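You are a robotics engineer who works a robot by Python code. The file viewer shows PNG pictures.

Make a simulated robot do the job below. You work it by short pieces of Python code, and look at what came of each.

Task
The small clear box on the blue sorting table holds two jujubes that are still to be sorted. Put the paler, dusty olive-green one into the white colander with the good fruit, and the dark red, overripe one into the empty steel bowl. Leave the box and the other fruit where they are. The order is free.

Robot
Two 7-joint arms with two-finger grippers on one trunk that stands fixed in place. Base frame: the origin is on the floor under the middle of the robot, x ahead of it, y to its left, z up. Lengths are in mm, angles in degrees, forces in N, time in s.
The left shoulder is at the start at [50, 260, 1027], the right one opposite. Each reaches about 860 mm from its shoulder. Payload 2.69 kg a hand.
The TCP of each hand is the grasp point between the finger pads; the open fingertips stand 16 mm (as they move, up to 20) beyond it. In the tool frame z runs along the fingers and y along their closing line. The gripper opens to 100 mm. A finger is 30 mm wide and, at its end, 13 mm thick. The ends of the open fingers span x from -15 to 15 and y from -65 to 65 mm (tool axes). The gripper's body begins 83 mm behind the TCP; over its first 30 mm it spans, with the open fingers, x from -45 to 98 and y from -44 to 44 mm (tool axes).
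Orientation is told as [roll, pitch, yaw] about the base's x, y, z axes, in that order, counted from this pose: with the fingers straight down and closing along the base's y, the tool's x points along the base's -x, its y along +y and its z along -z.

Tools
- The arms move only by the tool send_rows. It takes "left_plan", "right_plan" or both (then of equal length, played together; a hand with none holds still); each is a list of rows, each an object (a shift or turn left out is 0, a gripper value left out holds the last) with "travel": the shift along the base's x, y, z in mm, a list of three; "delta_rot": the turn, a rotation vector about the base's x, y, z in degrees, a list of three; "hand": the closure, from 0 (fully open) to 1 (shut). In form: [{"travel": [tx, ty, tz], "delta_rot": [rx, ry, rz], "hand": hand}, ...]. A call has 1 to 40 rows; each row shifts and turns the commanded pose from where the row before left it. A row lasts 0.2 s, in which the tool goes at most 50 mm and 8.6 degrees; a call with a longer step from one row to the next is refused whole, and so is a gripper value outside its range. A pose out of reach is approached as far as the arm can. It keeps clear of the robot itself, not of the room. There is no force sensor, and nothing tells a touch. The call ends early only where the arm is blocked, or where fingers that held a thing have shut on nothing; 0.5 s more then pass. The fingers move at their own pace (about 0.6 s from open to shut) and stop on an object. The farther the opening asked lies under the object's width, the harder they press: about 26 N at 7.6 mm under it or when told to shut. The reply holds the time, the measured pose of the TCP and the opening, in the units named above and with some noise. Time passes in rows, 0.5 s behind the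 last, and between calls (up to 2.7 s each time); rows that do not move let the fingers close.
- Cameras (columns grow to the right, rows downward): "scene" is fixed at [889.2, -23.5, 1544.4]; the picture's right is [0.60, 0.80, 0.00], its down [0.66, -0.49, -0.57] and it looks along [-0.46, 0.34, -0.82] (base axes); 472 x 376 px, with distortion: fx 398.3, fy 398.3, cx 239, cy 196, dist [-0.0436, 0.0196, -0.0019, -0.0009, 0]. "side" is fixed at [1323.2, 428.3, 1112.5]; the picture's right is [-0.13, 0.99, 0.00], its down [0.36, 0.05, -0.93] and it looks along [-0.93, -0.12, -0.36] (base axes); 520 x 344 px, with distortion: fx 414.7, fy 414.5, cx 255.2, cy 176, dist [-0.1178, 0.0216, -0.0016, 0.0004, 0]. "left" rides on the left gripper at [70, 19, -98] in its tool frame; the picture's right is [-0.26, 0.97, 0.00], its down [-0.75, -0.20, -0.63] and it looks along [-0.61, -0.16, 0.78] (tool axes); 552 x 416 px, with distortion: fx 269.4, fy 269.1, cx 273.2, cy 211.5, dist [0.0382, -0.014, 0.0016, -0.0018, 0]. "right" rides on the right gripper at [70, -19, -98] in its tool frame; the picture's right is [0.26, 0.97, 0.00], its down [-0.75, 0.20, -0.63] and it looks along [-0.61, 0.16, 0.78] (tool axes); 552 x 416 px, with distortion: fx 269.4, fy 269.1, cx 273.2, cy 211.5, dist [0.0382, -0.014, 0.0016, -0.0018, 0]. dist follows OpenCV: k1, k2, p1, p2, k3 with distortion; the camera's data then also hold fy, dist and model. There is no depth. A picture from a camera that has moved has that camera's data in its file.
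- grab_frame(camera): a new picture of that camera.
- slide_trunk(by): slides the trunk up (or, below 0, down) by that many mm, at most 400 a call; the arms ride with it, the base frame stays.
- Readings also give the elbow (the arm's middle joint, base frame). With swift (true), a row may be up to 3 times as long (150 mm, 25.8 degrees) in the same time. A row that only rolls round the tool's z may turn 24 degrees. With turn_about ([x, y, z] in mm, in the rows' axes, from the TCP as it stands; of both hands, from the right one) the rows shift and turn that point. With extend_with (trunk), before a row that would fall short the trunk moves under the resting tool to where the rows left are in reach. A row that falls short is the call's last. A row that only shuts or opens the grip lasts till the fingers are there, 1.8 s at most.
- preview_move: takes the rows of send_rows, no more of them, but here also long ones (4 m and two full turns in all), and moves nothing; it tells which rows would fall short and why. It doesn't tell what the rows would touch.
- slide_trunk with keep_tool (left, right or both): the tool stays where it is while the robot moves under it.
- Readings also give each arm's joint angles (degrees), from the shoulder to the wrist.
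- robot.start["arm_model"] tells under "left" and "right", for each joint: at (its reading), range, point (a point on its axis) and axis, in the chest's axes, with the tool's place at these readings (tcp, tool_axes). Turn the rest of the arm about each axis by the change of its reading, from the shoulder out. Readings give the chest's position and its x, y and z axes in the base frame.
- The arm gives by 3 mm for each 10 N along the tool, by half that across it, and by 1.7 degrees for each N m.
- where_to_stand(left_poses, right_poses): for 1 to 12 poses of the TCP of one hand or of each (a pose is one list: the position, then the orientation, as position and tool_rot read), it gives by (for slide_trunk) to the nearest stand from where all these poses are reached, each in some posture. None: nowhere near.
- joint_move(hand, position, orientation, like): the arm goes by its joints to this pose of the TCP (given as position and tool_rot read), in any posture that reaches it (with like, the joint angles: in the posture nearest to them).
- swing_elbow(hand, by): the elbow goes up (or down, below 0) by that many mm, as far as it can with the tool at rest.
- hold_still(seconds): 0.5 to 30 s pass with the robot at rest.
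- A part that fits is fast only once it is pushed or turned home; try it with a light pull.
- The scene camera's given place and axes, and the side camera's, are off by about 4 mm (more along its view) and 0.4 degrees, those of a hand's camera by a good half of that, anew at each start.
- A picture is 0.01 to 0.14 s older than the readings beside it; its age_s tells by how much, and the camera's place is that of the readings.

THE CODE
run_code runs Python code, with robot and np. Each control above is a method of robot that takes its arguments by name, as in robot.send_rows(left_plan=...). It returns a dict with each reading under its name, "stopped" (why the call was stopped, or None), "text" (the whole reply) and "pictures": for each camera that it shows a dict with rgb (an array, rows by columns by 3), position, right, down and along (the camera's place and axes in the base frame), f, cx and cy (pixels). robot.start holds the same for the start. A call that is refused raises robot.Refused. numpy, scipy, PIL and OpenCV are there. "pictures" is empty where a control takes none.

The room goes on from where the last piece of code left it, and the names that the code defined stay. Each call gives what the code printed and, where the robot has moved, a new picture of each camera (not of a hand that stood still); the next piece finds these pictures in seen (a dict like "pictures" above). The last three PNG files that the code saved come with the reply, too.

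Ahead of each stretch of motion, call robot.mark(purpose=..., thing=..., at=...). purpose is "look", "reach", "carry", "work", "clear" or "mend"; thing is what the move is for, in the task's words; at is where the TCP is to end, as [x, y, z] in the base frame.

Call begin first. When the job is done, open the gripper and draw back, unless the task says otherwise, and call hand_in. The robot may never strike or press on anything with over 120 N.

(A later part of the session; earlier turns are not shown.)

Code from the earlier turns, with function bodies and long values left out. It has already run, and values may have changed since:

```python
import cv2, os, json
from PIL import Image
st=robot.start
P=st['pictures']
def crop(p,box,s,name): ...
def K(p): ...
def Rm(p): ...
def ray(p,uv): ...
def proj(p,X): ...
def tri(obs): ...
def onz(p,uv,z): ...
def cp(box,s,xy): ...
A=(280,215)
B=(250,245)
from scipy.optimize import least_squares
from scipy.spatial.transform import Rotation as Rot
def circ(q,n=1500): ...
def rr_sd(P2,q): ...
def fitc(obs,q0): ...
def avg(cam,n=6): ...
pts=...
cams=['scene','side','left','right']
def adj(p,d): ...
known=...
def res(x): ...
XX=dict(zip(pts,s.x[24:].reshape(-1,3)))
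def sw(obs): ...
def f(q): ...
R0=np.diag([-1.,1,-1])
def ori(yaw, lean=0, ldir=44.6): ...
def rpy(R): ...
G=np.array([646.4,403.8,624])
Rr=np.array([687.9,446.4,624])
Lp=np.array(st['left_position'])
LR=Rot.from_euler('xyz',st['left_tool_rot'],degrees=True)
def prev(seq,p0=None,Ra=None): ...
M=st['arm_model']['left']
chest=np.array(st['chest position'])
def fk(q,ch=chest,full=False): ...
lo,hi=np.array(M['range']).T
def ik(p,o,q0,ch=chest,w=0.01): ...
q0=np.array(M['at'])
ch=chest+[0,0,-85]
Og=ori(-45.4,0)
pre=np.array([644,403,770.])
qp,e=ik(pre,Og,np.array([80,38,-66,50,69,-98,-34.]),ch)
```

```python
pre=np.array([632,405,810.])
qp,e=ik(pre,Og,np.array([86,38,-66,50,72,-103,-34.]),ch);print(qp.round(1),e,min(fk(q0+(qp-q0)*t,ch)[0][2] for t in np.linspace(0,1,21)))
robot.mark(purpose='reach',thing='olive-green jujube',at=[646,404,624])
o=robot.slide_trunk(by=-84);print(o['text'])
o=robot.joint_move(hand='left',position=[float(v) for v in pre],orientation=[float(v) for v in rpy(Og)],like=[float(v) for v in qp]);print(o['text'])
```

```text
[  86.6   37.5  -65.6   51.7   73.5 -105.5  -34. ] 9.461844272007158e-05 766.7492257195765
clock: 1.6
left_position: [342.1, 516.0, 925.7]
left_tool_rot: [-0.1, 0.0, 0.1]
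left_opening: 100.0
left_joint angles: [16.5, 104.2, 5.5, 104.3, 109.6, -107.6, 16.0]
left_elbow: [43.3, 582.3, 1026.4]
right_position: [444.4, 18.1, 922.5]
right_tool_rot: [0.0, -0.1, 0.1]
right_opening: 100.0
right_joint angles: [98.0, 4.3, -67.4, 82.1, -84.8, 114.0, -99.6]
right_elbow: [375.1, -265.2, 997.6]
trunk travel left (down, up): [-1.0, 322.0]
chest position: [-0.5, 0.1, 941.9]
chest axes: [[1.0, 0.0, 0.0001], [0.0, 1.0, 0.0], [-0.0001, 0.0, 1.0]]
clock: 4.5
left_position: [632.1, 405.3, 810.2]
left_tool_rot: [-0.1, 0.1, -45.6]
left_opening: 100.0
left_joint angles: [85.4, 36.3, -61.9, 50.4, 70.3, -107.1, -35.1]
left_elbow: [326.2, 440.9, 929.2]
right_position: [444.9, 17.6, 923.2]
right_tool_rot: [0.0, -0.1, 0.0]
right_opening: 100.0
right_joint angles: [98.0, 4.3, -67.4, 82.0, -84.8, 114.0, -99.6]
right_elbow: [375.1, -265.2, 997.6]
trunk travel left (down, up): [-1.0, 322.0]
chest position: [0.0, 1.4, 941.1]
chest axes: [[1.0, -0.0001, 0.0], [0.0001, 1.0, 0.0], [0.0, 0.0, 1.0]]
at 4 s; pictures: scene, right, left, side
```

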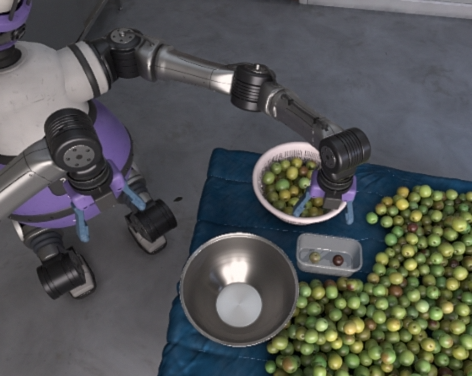

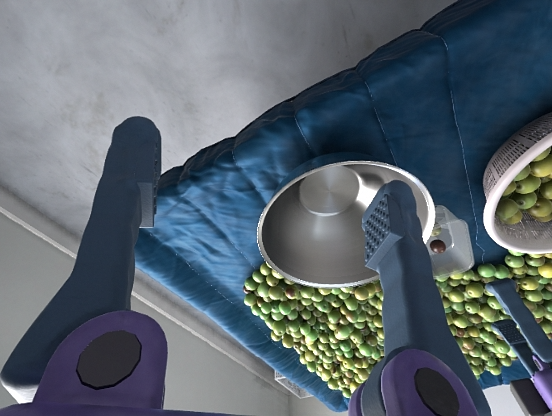

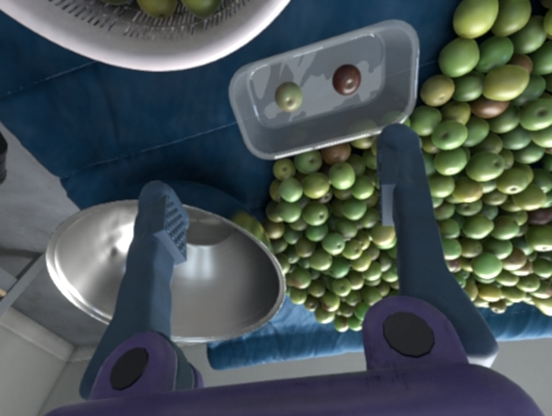

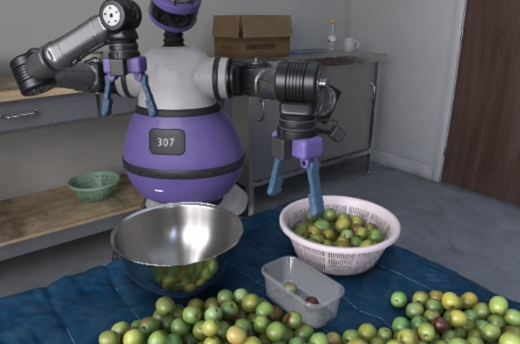

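```python
S1=dict(seen);o1=o
L1=S1['left'];print({k:v for k,v in L1.items() if k!='rgb'})
crop(L1,(220,10,430,170),5,'a.png')
print(proj(L1,[XX['g'],XX['r']]))
def ortho(p,z,c,half=110,s=4,ang=44.6):
    u=np.array([np.cos(np.radians(ang)),np.sin(np.radians(ang)),0]);v=np.array([u[1],-u[0],0])
    a=(np.arange(2*half*s)+.5)/s-half;U,V=np.meshgrid(a,a)
    X=np.array([c[0],c[1],z])+U[...,None]*u+V[...,None]*v
    m=proj(p,X.reshape(-1,3)).reshape(len(a),len(a),2).astype(np.float32)
    return cv2.remap(np.asarray(p['rgb']).astype(np.uint8),m[...,0],m[...,1],cv2.INTER_CUBIC)
Image.fromarray(ortho(L1,656,[666.7,424.6])).save('b.png')
crop(S1['side'],(250,120,360,230),8,'c.png')
```

```text
{'position': array([597.3, 468.7, 910.7]), 'right': array([ 0.8689,  0.4951, -0.0044]), 'down': array([ 0.3884, -0.6761,  0.626 ]), 'along': array([ 0.307 , -0.5457, -0.7797]), 'f': 269.4, 'cx': 273.2, 'cy': 211.5, 'fy': 269.1, 'dist': array([ 0.0382, -0.014 ,  0.0016, -0.0018,  0.    ]), 'model': 'radial', 'age_s': 0.034}
[[284.65281881  95.28869041]
 [342.77384117  77.11089994]]
at 4 s; pictures: a.png, b.png, c.png
```

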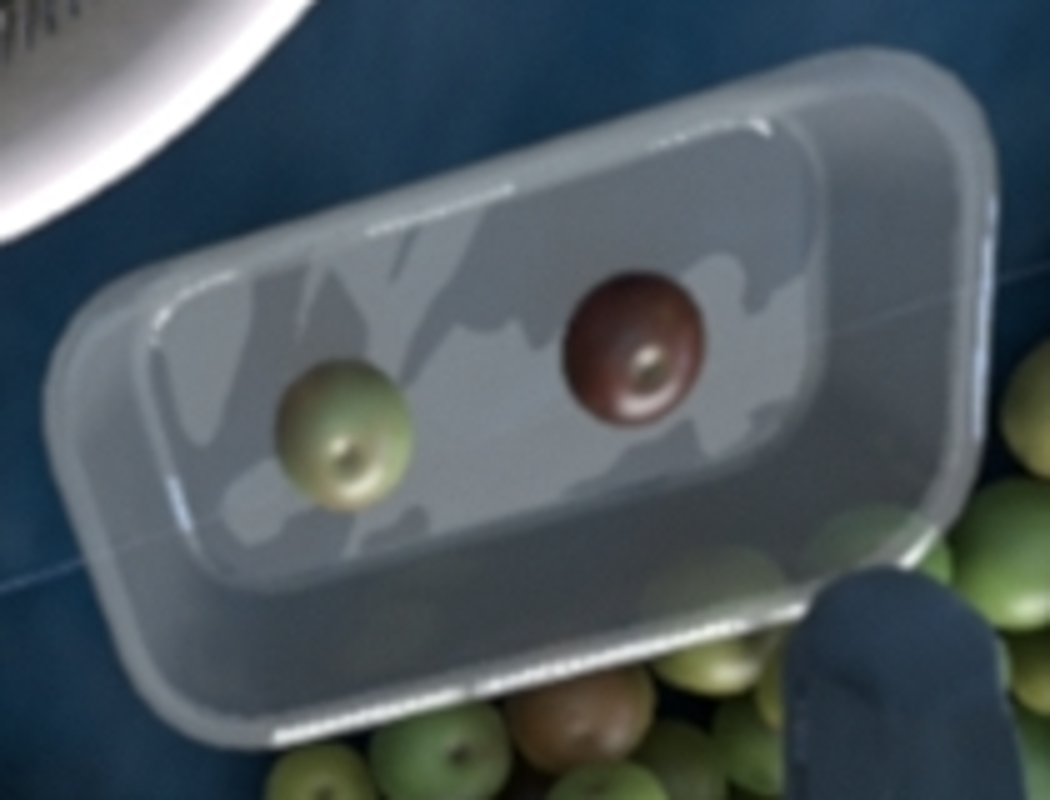

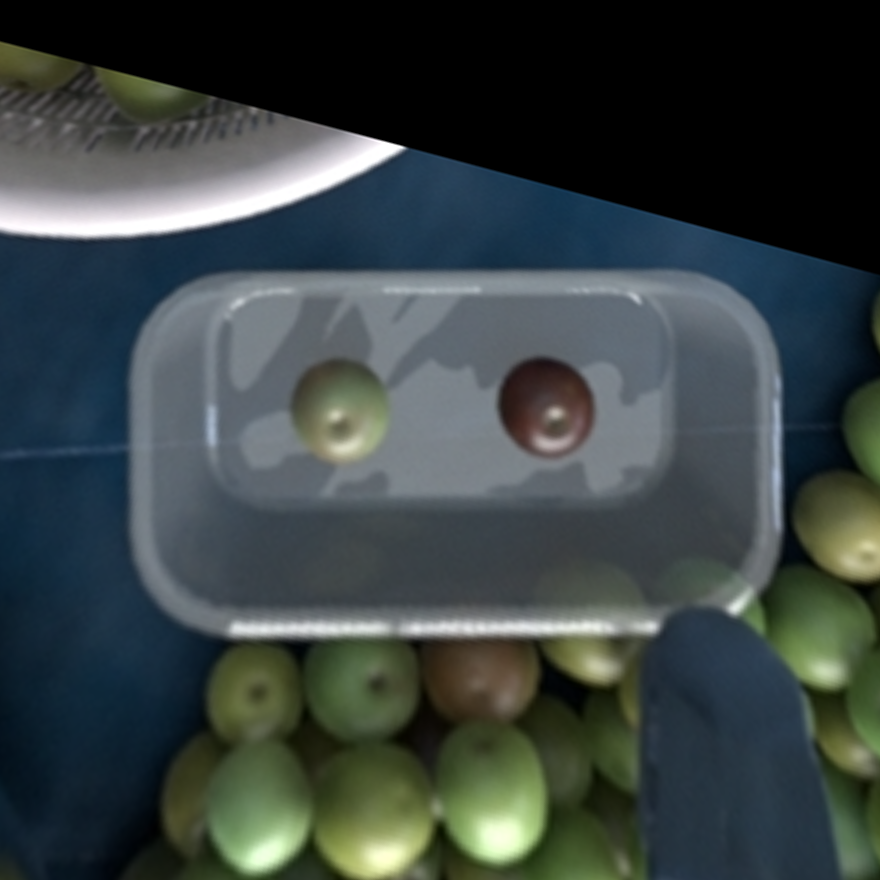

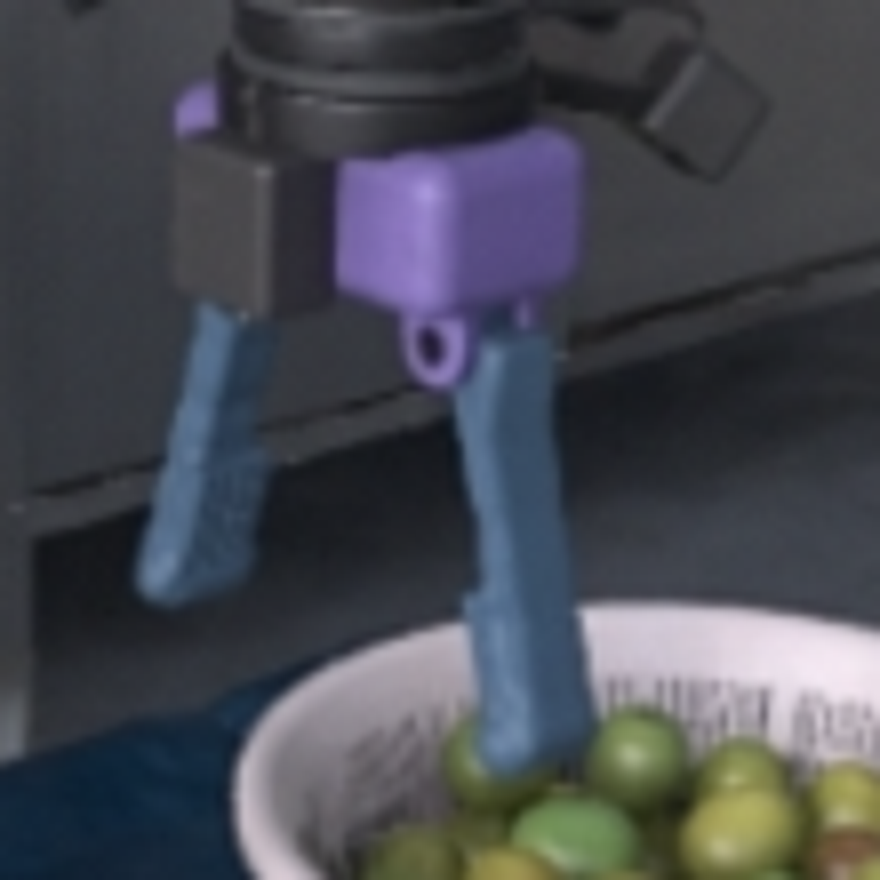

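```python
E=(220,10)
g1=cp(E,5,(344,434));r1=cp(E,5,(634,347))
print(onz(L1,g1,618),onz(L1,r1,618))
cur=dict(p=pre.copy(),R=Og,h=0.)
def mkrows(ps,Rs,hs):
    p=cur['p'];R=cur['R'];rows=[]
    for q,o_,h in zip(ps,Rs,hs):
        d=dict(travel=[float(v) for v in np.array(q)-p],delta_rot=[float(v) for v in (o_*R.inv()).as_rotvec(degrees=True)])
        if h is not None:d['hand']=float(h)
        rows.append(d);p=np.array(q,float);R=o_
    return rows
def play(ps,Rs,hs,dry=False):
    rows=mkrows(ps,Rs,hs)
    if dry: return robot.preview_move(left_plan=rows)
    o=robot.send_rows(left_plan=rows)
    cur['p']=np.array(ps[-1],float);cur['R']=Rs[-1]
    for h in hs:
        if h is not None:cur['h']=h
    print('stopped',o['stopped'],{k:o[k] for k in o if k.startswith('left') or k.startswith('chest p')})
    return o
def ease(n):
    t=np.arange(1,n+1)/n;return t*t*(3-2*t)
def line(p,R=None,h=None,n=5,dry=False):
    R=cur['R'] if R is None else R;p=np.array(p,float);e=ease(n);rv=(R*cur['R'].inv()).as_rotvec()
    return play([cur['p']+(p-cur['p'])*t for t in e],[Rot.from_rotvec(rv*t)*cur['R'] for t in e],[h]*n,dry)
robot.mark(purpose='reach',thing='olive-green jujube',at=[650,406,624])
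o2=line([650,406,695],h=0.58,n=6)
```

```text
[650.48106193 404.46145415 618.        ] [691.88419453 446.80750285 618.        ]
stopped None {'left_position': [649.7, 406.4, 694.2], 'left_tool_rot': [-0.1, 0.0, -45.6], 'left_opening': 42.0, 'left_joint angles': [76.6, 33.1, -64.3, 43.0, 69.1, -94.1, -38.7], 'left_elbow': [329.3, 425.5, 884.9], "left joints allow a turn about the tool's z of": [130.0, -210.0], 'chest position': [-0.2, 0.3, 944.7]}
at 6 s; pictures: scene, left, side
```

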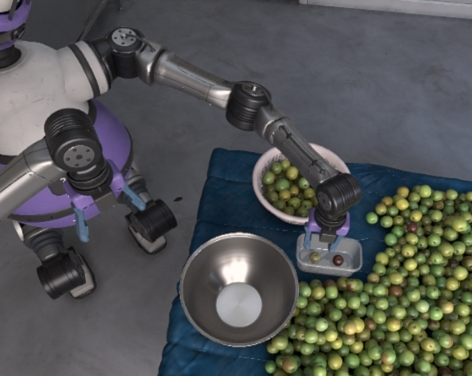

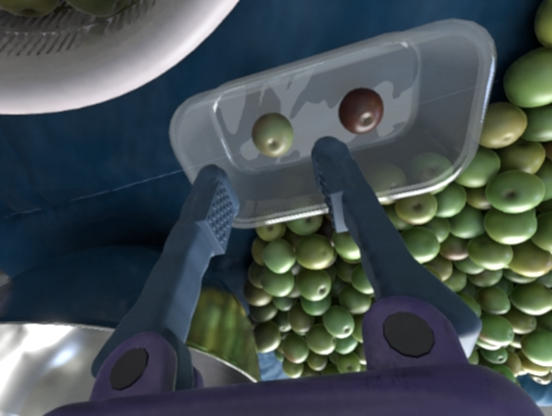

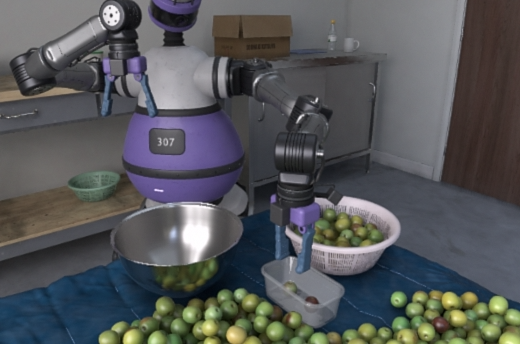

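```python
S2=dict(seen);L2=S2['left'];print({k:v for k,v in L2.items() if k in('position','right','down','along')})
crop(L2,(160,60,420,260),5,'a.png')
crop(S2['side'],(250,215,360,335),9,'b.png')
crop(S2['scene'],(285,205,375,290),10,'c.png')
```

```text
{'position': array([614.2, 470.6, 794. ]), 'right': array([ 0.8688,  0.4951, -0.003 ]), 'down': array([ 0.3862, -0.6739,  0.6299]), 'along': array([ 0.3099, -0.5484, -0.7767])}
at 6 s; pictures: a.png, b.png, c.png
```

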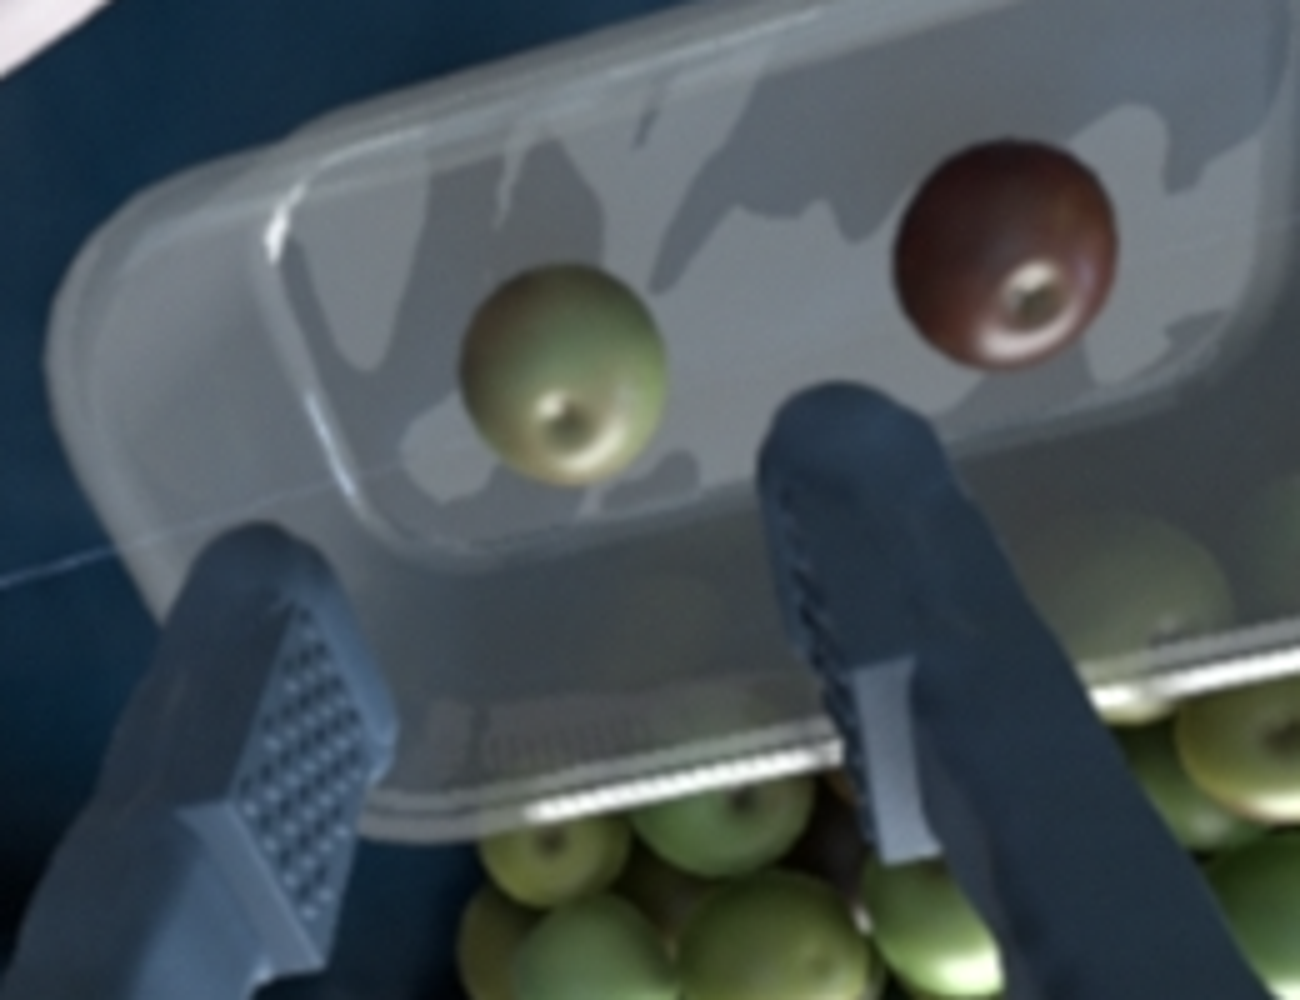

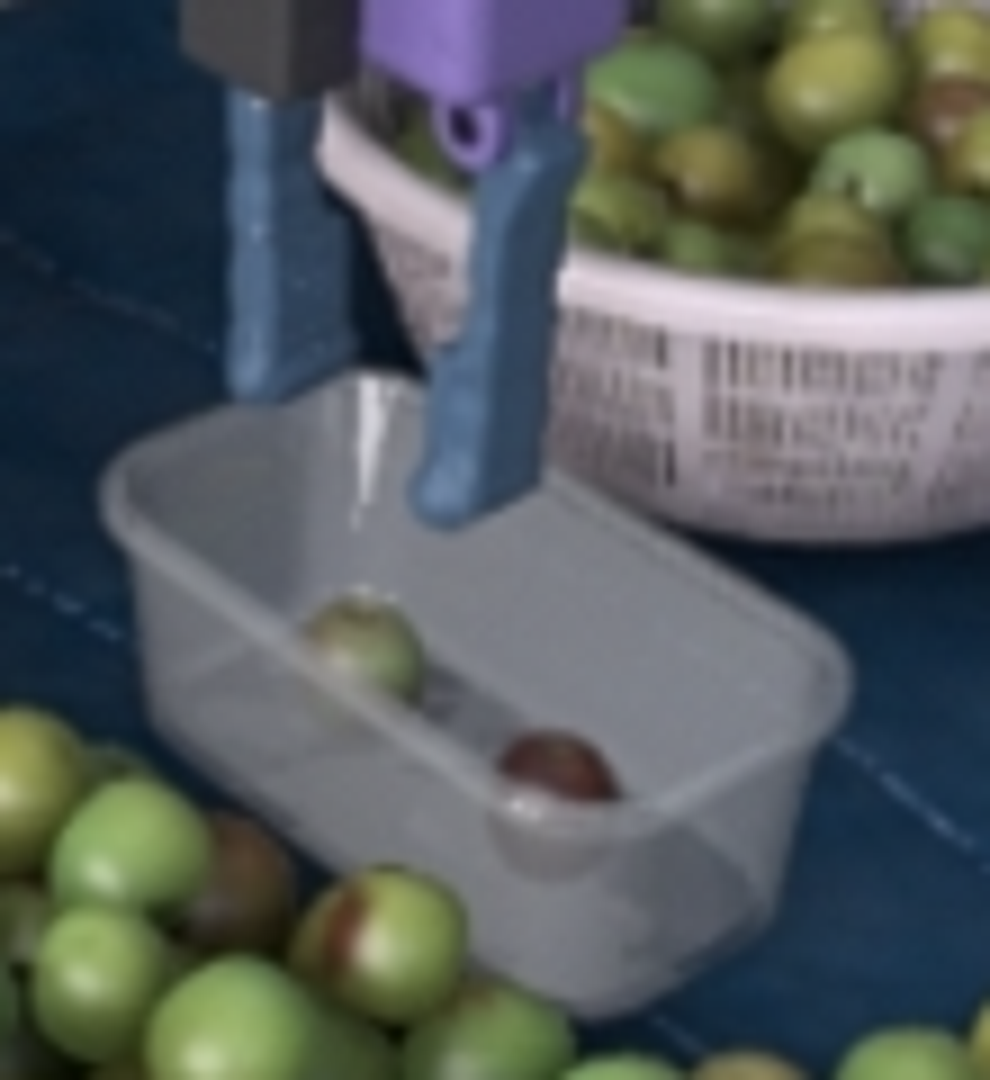

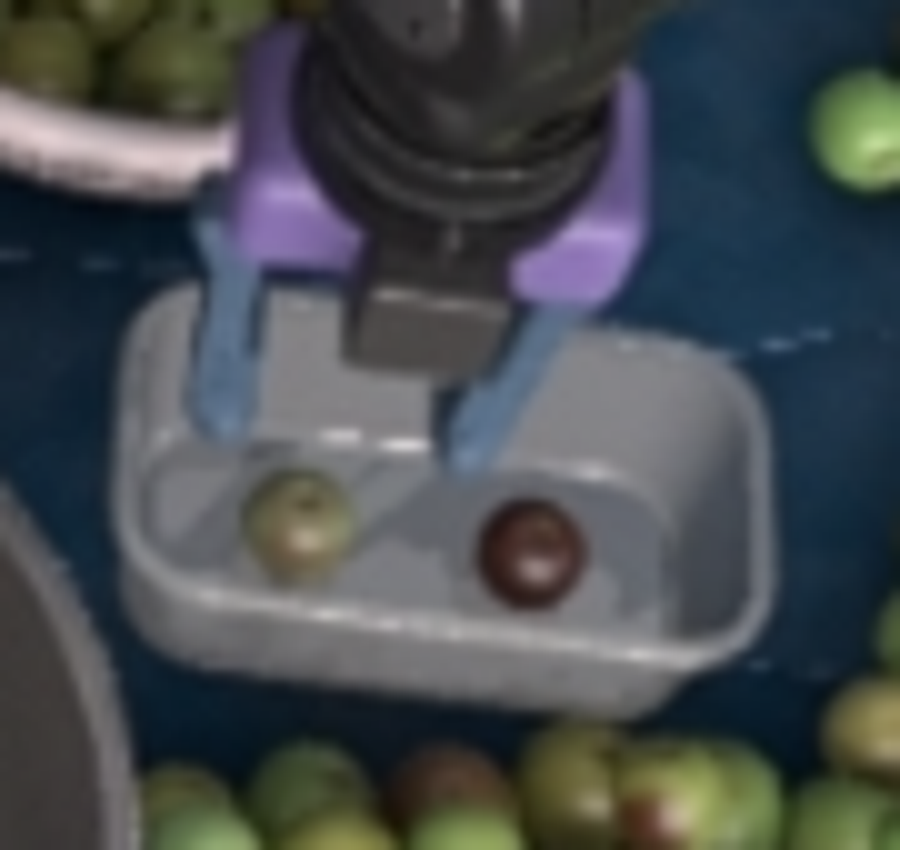

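```python
F=(160,60)
g2=cp(F,5,(563,375));r2=cp(F,5,(1006,254))
print(onz(L2,g2,618),onz(L2,r2,618))
def adjc(p,d):
    # correction in camera frame
    Rc=Rm(p).T;return adj(p,np.r_[Rc@d[:3],Rc@d[3:]])
def tool(o): return np.array(o['left_position']),Rot.from_euler('xyz',o['left_tool_rot'],degrees=True).as_matrix()@R0
views=dict(scene=('scene',P['scene']),side=('side',P['side']),left=('left',P['left']),right=('right',P['right']),L1=('left',L1),L2=('left',L2))
pts['g'].update(L1=g1,L2=g2);pts['r'].update(L1=r1,L2=r2)
pts['gs']=dict(L1=cp(E,5,(346,456)),L2=cp(F,5,(564,421)),scene=cp(A,10,(355,402)),side=cp(B,10,(402,380)))
pts['rs']=dict(L1=cp(E,5,(648,373)),L2=cp(F,5,(1027,299)),scene=cp(A,10,(590,432)))
pts['fl1']=dict(L1=cp(E,5,(203,446)),L2=cp(F,5,(368,372)))
pts['fl2']=dict(L1=cp(E,5,(541,347)),L2=cp(F,5,(853,242)))
pts['fl3']=dict(L1=cp(E,5,(722,254)),L2=cp(F,5,(1133,104)))
X0=np.array([tri([(views[c][1],uv) for c,uv in o_.items()])[0] for o_ in pts.values()])
t2,T2=tool(o2);t1,T1=tool(o1)
tips=[('side',-1,-1,cp((250,215),9,(254,376))),('side',-1,1,cp((250,215),9,(443,498))),
      ('scene',-1,-1,cp((285,205),10,(224,418))),('scene',-1,1,cp((285,205),10,(470,452))),
      ('L2',1,-1,cp(F,5,(258,585))),('L2',1,1,cp(F,5,(848,452)))]
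def res(x):
    D=x[:24].reshape(4,6);N=x[24:42].reshape(3,6);tp=x[42:45];X=x[45:].reshape(-1,3);o=[]
    cc={v:adjc(p,D[cams.index(c)]) for v,(c,p) in views.items()}
    for i,v in enumerate(['left','L1','L2']):
        cc[v]=adj(cc[v],N[i]);o+=list(N[i,:3]/0.5)+list(N[i,3:]/0.12)
    for i,c in enumerate(cams):
        k=1 if i<2 else 0.6
        o+=list(D[i,:3]/(np.array([2.5,2.5,5])*k))+list(D[i,3:]/(0.3*k))
    for Xi,ob in zip(X,pts.values()):
        for c,uv in ob.items(): o+=list((proj(cc[c],Xi)[0]-uv)/0.4)
    for c,Xi,uv in known: o+=list((proj(cc[c],Xi)[0]-uv)/1.)
    o+=list((tp-[14,28.5,13])/[1,2,1])
    for c,sx,sy,uv in tips: o+=list((proj(cc[c],t2+T2@(tp*[sx,sy,1]))[0]-uv)/(2 if c=='L2' else 0.4))
    res.cc=cc
    return np.array(o)
s=least_squares(res,np.r_[np.zeros(42),14,28.5,13,X0.ravel()],loss='soft_l1');res(s.x);CC=res.cc
DD=s.x[:24].reshape(4,6);print(DD.round(2),s.x[24:45].round(2),np.sqrt(np.mean(s.fun**2)),s.fun[-12:].round(1))
XX=dict(zip(pts,s.x[45:].reshape(-1,3)))
for k in ['g','r','gs','rs','fl1','fl2','fl3','bb','lone']:print(k,XX[k].round(1),(T2.T@(XX[k]-t2)).round(1))
im=np.hstack([ortho(CC['L2'],z,t2,half=70,s=4) for z in (604,656)])
for k in (0,560):
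  for dx in (-42,-35,-21,0,21,35,42): cv2.line(im,(k+280+dx*4,220),(k+280+dx*4,340),(255,255,0),1)
Image.fromarray(im).save('a.png')
```

```text
[650.29029767 404.76531267 618.        ] [691.70306757 446.94277033 618.        ]
[[ 1.35  1.64 -6.23 -0.41  0.11 -0.43]
 [-3.79 -0.63 -3.61  0.02 -0.17  0.11]
 [-0.75  0.77 -1.34 -0.09 -0.02  0.01]
 [-0.48  0.64 -0.58 -0.11 -0.04  0.02]] [ 1.700e-01 -4.000e-02  2.000e-02  1.000e-02 -8.000e-02 -2.000e-02
 -8.000e-02  4.000e-02 -1.200e-01  0.000e+00  4.000e-02  3.000e-02
 -6.000e-02  3.000e-02  1.800e-01  0.000e+00  0.000e+00 -1.000e-02
  1.028e+01  2.963e+01  1.314e+01] 0.6360918259883707 [ 0.5 -0.4 -0.4 -0.1  0.6  0.7 -0.1  0.9 -0.3  0.3  0.5 -0.4]
g [649.8 403.8 618.5] [-1.9 -1.6 75.7]
r [691.9 446.2 617.3] [-1.1 58.1 76.8]
gs [650.3 403.2 631.3] [-2.7 -1.7 62.9]
rs [692.4 445.  630.4] [-2.3 57.6 63.7]
fl1 [628.  380.8 595.9] [ -3.1 -33.2  98.4]
fl2 [678.9 435.1 602.8] [ 0.  41.1 91.3]
fl3 [703.5 467.  594.7] [ 5.7 81.  99.3]
bb [629.7 174.9 599.7] [-151.4 -176.1   94.8]
lone [654.5 614.4 611.6] [145.2 149.1  82.3]
at 6 s; pictures: a.png
```

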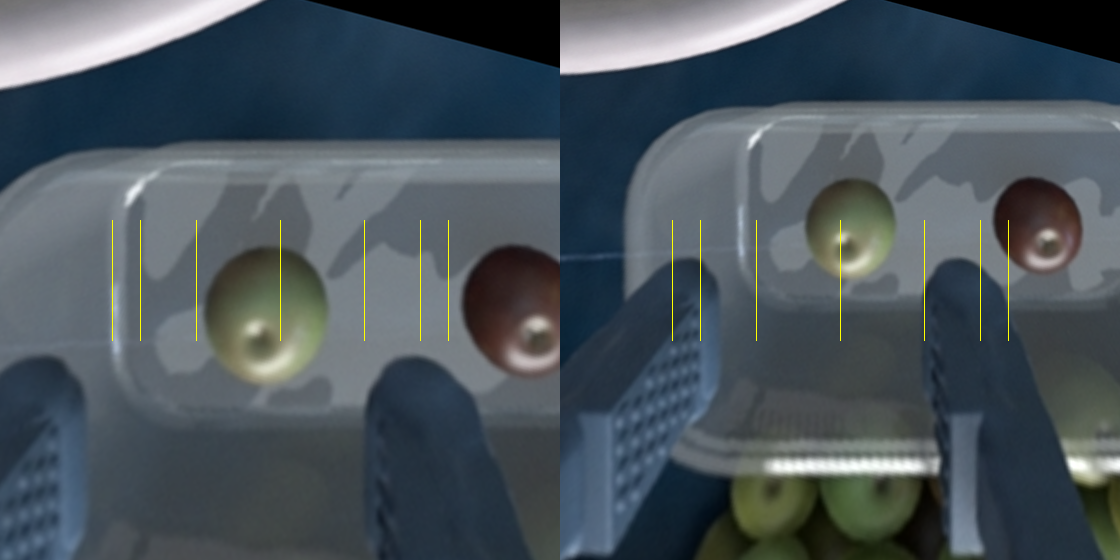

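```python
robot.mark(purpose='reach',thing='olive-green jujube',at=[650.8,404.5,625])
o=line([650.8,404.5,625],n=6)
pre_close=robot.grab_frame(camera='left')['pictures']['left'];crop(pre_close,(100,80,460,340),3,'a.png')
if o['stopped'] is None and np.linalg.norm(np.array(o['left_position'])-cur['p'])<2.5:
    o3=play([cur['p']],[cur['R']],[0.77])
```

```text
stopped None {'left_position': [650.4, 405.1, 625.5], 'left_tool_rot': [-0.1, 0.0, -45.6], 'left_opening': 42.0, 'left_joint angles': [71.2, 30.0, -64.0, 37.2, 67.5, -86.8, -41.2], 'left_elbow': [331.4, 410.7, 857.3], "left joints allow a turn about the tool's z of": [130.0, -220.0], 'chest position': [-0.2, 0.3, 944.7]}
stopped None {'left_position': [650.4, 405.1, 625.3], 'left_tool_rot': [-0.1, 0.0, -45.6], 'left_opening': 26.7, 'left_joint angles': [71.2, 30.1, -64.0, 37.3, 67.5, -86.8, -41.2], 'left_elbow': [331.7, 413.7, 855.5], "left joints allow a turn about the tool's z of": [130.0, -220.0], 'chest position': [-0.2, 0.3, 944.7]}
at 8 s; pictures: scene, left, side, a.png
```

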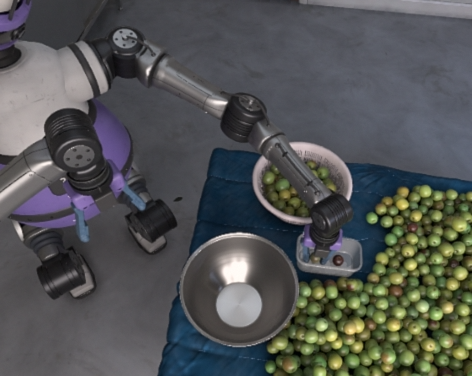

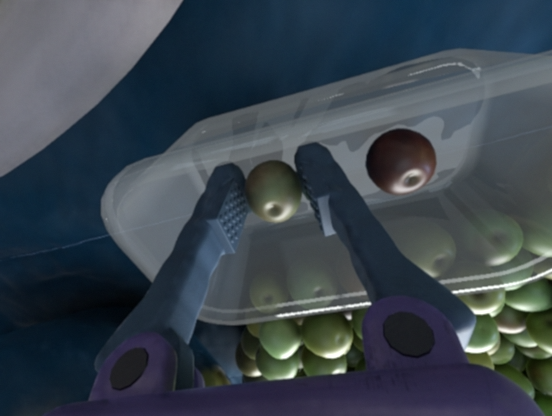

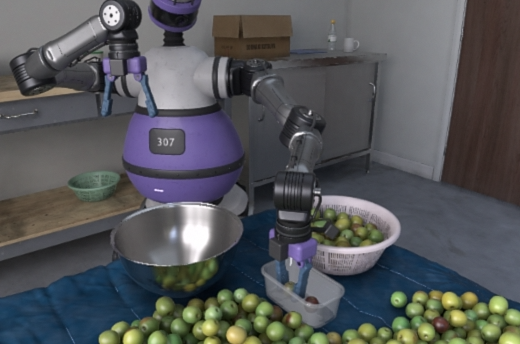

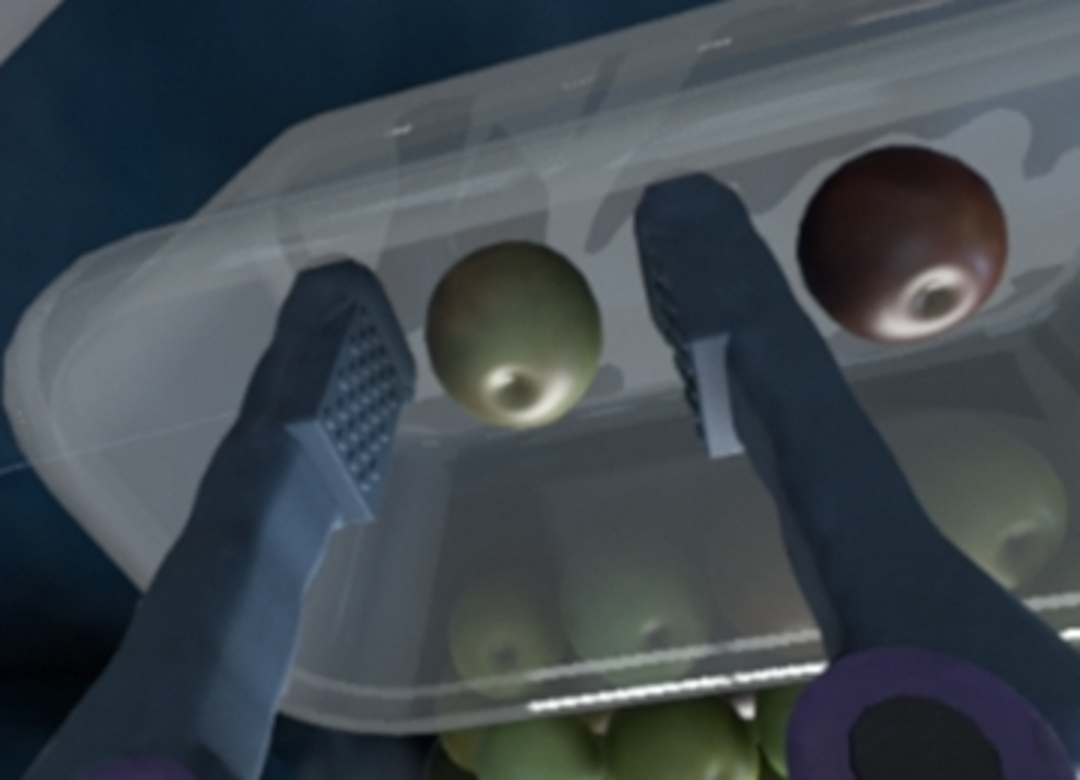

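```python
L3=seen['left']
for k in ['c5','c10','c11','c13','c7','c14']:print(k,XX[k].round(0))
from scipy.interpolate import BSpline
def curve(ctrl,n,R=None,hs=None,rwin=(0,1),dry=False,show=False):
    c=np.array([cur['p']]+list(ctrl),float);k=min(2,len(c)-1)
    kn=np.r_[[0]*k,np.linspace(0,1,len(c)-k+1),[1]*k]
    X=BSpline(kn,c,k)(np.linspace(0,1,1000));sl=np.r_[0,np.cumsum(np.linalg.norm(np.diff(X,axis=0),axis=1))];sl/=sl[-1]
    e=ease(n);ps=np.array([np.interp(e,sl,X[:,i]) for i in range(3)]).T
    R=cur['R'] if R is None else R;rv=(R*cur['R'].inv()).as_rotvec()
    u=np.clip((e-rwin[0])/(rwin[1]-rwin[0]),0,1);u=u*u*(3-2*u)
    if show:print(ps.round(0))
    return play(list(ps),[Rot.from_rotvec(rv*t)*cur['R'] for t in u],hs or [None]*n,dry)
cpos=(XX['c5']+XX['c10']+XX['c11'])/3;cpos[2]=685;print(cpos)
ctrl=[[650.8,404.5,690],[648,406,758],[cpos[0],cpos[1],758],cpos]
w=curve(ctrl,15,dry=True,show=True);print(w['text'])
if 'short' not in w['text'] or 'no row' in w['text'].lower():
    robot.mark(purpose='carry',thing='olive-green jujube',at=[float(v) for v in cpos])
    o4=curve(ctrl,15)
```

```text
c5 [468. 525. 644.]
c10 [501. 544. 644.]
c11 [503. 512. 644.]
c13 [470. 482. 645.]
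c7 [464. 557. 651.]
c14 [537. 512. 651.]
[490.41906907 526.84820586 685.        ]
[[651. 405. 630.]
 [651. 405. 642.]
 [651. 405. 662.]
 [650. 405. 687.]
 [650. 405. 717.]
 [638. 414. 744.]
 [612. 434. 754.]
 [584. 455. 758.]
 [557. 476. 757.]
 [531. 496. 752.]
 [510. 512. 739.]
 [497. 522. 721.]
 [492. 526. 702.]
 [490. 527. 690.]
 [490. 527. 685.]]
every row is in reach
stopped None {'left_position': [490.9, 528.1, 683.9], 'left_tool_rot': [-0.1, 0.0, -45.6], 'left_opening': 26.7, 'left_joint angles': [61.0, 69.0, -59.9, 81.4, 79.8, -91.3, -35.7], 'left_elbow': [173.4, 562.2, 888.3], "left joints allow a turn about the tool's z of": [130.0, -210.0], 'chest position': [-0.2, 0.3, 944.8]}
at 12 s; pictures: scene, left, side
```

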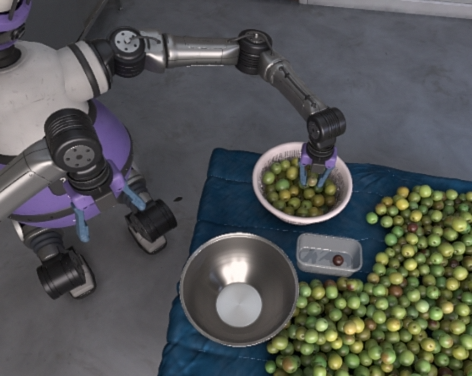

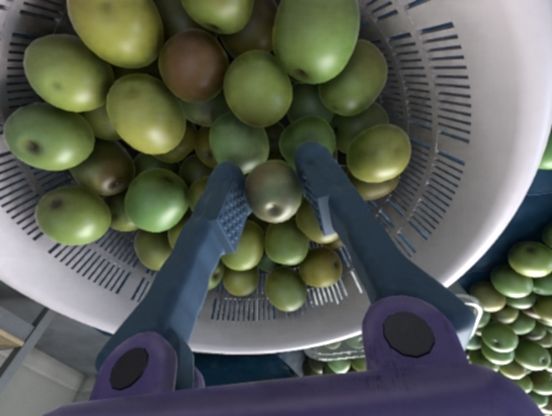

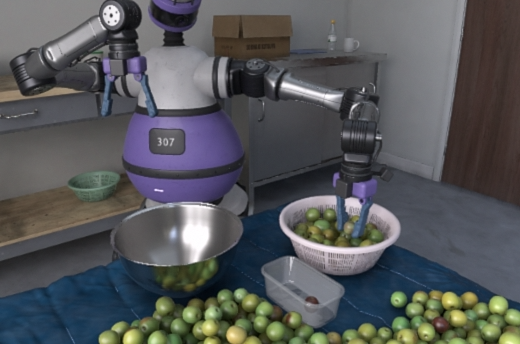

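```python
robot.mark(purpose='clear',thing='olive-green jujube',at=[float(v) for v in cpos])
o5=play([cur['p']],[cur['R']],[0.58])
L3c=adjc(L3,DD[2]);print(tri([(L3c,(401,160.5)),(CC['L2'],r2),(CC['L1'],r1),(CC['side'],pts['r']['side'])]))
RED=np.array([692,446.3,617.5])
for lean,ld in [(8,16),(9,16),(10,16),(11,16),(12,16),(11,0),(12,0),(13,0),(13,-10),(14,-10),(16,-20)]:
    O=ori(-45.4,lean,ld);z=(O.as_matrix()@R0)[:,2];p=RED-12*z
    w=prev([(cur['p']+[0,0,70],cur['R']),(p-100*z,O),(p-50*z,O),(p,O)],cur['p'],cur['R'])
    T=O.as_matrix()@R0
    low=min((p+T@np.array([sx*13,sy*28,13]))[2]-6.5 for sx in(-1,1) for sy in(-1,1))
    print(lean,ld,np.linalg.norm(p-205*z-[49.8,260.3,944.7]).round(1),round(low,1),w['text'])
```

```text
stopped None {'left_position': [491.0, 528.2, 683.9], 'left_tool_rot': [-0.1, 0.0, -45.6], 'left_opening': 42.1, 'left_joint angles': [61.0, 69.0, -59.9, 81.4, 79.8, -91.3, -35.7], 'left_elbow': [172.1, 564.4, 887.7], "left joints allow a turn about the tool's z of": [130.0, -210.0], 'chest position': [-0.2, 0.3, 944.8]}
(array([692.07832157, 446.34506293, 617.24850472]), [0.4, 0.2, 0.4, 0.1])
8 16 648.2 605.7 every row is in reach
9 16 644.6 605.2 every row is in reach
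10 16 641.0 604.7 every row is in reach
11 16 637.5 604.1 every row is in reach
12 16 634.0 603.6 every row is in reach
11 0 639.2 604.5 every row is in reach
12 0 635.9 604.0 every row is in reach
13 0 632.5 603.5 every row is in reach
13 -10 635.8 604.0 every row is in reach
14 -10 632.7 603.5 every row is in reach
16 -20 632.5 603.5 every row is in reach
at 12 s; pictures: scene, left, side
```

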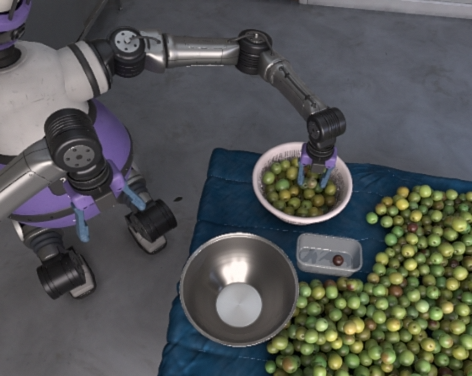

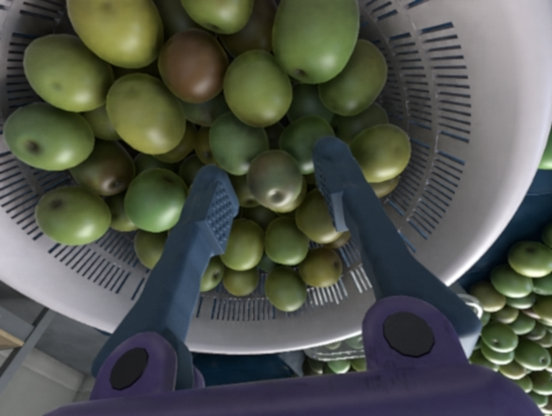

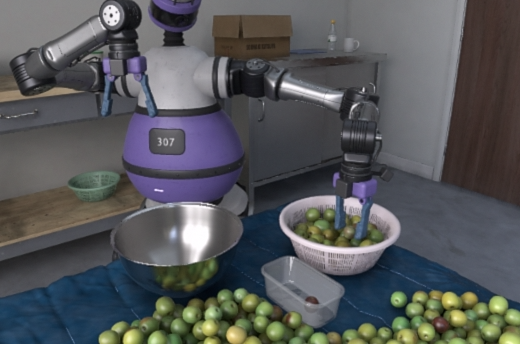

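```python
Or=ori(-45.4,9,16);Tr=Or.as_matrix()@R0;zr=Tr[:,2]
RED=np.array([692,446.3,617.3]);gp=RED-11*zr;pr=gp-66*zr
ctrl=[cur['p']+[0,0,70],gp-128*zr,pr]
w=curve(ctrl,13,R=Or,rwin=(0.1,0.9),dry=True,show=True);print(w['text'])
if w['text'].startswith('every'):
    robot.mark(purpose='reach',thing='dark red jujube',at=[float(v) for v in gp])
    o6=curve(ctrl,13,R=Or,rwin=(0.1,0.9))
    L4=robot.grab_frame(camera='left')['pictures']['left'];crop(L4,(160,60,420,260),5,'a.png')
```

```text
[[491. 527. 690.]
 [492. 526. 702.]
 [499. 523. 721.]
 [514. 515. 738.]
 [538. 504. 750.]
 [566. 491. 754.]
 [594. 477. 754.]
 [622. 464. 751.]
 [647. 453. 742.]
 [666. 446. 727.]
 [676. 443. 710.]
 [680. 443. 698.]
 [680. 443. 693.]]
every row is in reach
stopped None {'left_position': [680.9, 441.9, 692.4], 'left_tool_rot': [7.7, -4.2, -45.7], 'left_opening': 42.1, 'left_joint angles': [76.5, 33.2, -62.7, 38.3, 64.8, -84.7, -43.5], 'left_elbow': [330.3, 426.1, 884.5], "left joints allow a turn about the tool's z of": [130.0, -220.0], 'chest position': [-0.2, 0.3, 944.8]}
at 15 s; pictures: scene, left, side, a.png
```

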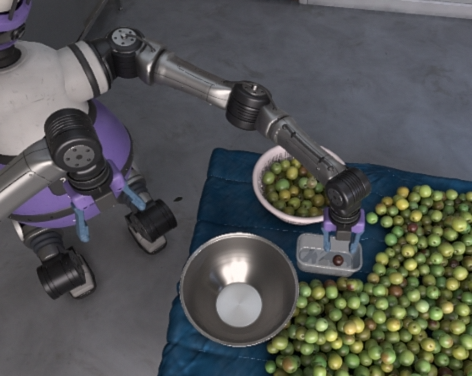

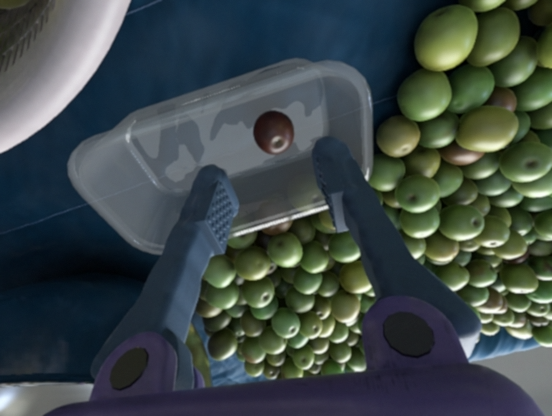

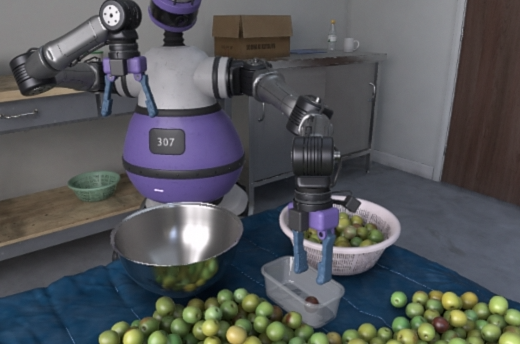

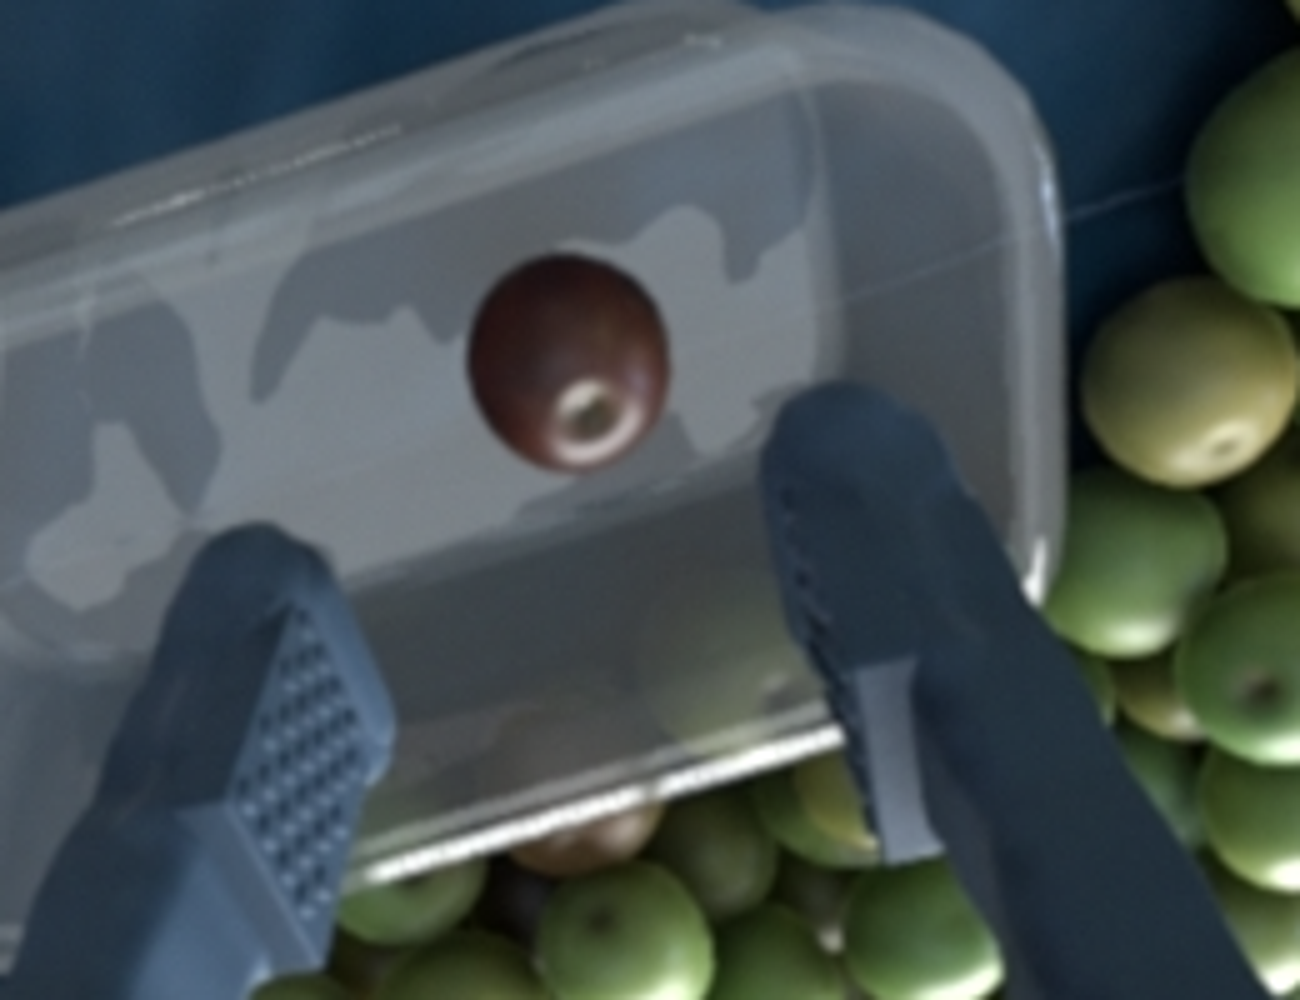

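```python
x=onz(adjc(L4,DD[2]),cp(F,5,(568,363)),617.3);t6,T6=tool(o6);print(x,T6.T@(x-t6))
if np.linalg.norm(x-RED)<2.5:
    robot.mark(purpose='reach',thing='dark red jujube',at=[float(v) for v in gp])
    o=line(gp,n=6)
    crop(robot.grab_frame(camera='left')['pictures']['left'],(100,80,460,340),3,'a.png')
    if o['stopped'] is None and np.linalg.norm(np.array(o['left_position'])-cur['p'])<2.5:
        o7=play([cur['p']],[cur['R']],[0.77])
        crop(robot.grab_frame(camera='left')['pictures']['left'],(180,110,380,280),5,'b.png')
        crop(robot.grab_frame(camera='side')['pictures']['side'],(250,215,360,335),8,'c.png')
print(gp)
```

```text
[692.38819113 446.19196894 617.3       ] [ 0.56168947  1.03449547 76.08563502]
stopped None {'left_position': [689.5, 445.9, 628.1], 'left_tool_rot': [7.7, -4.2, -45.7], 'left_opening': 42.1, 'left_joint angles': [73.9, 26.2, -62.0, 23.4, 63.8, -76.1, -50.3], 'left_elbow': [345.5, 388.5, 867.0], "left joints allow a turn about the tool's z of": [120.0, -220.0], 'chest position': [-0.3, 0.3, 944.8]}
stopped None {'left_position': [689.8, 446.4, 628.0], 'left_tool_rot': [7.7, -4.2, -45.7], 'left_opening': 27.3, 'left_joint angles': [74.0, 26.0, -62.0, 23.0, 63.8, -76.0, -50.6], 'left_elbow': [342.2, 387.6, 869.3], "left joints allow a turn about the tool's z of": [120.0, -220.0], 'chest position': [-0.2, 0.3, 944.8]}
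[690.34588095 445.82568899 628.16457175]
at 18 s; pictures: scene, left, side, a.png, b.png, c.png
```

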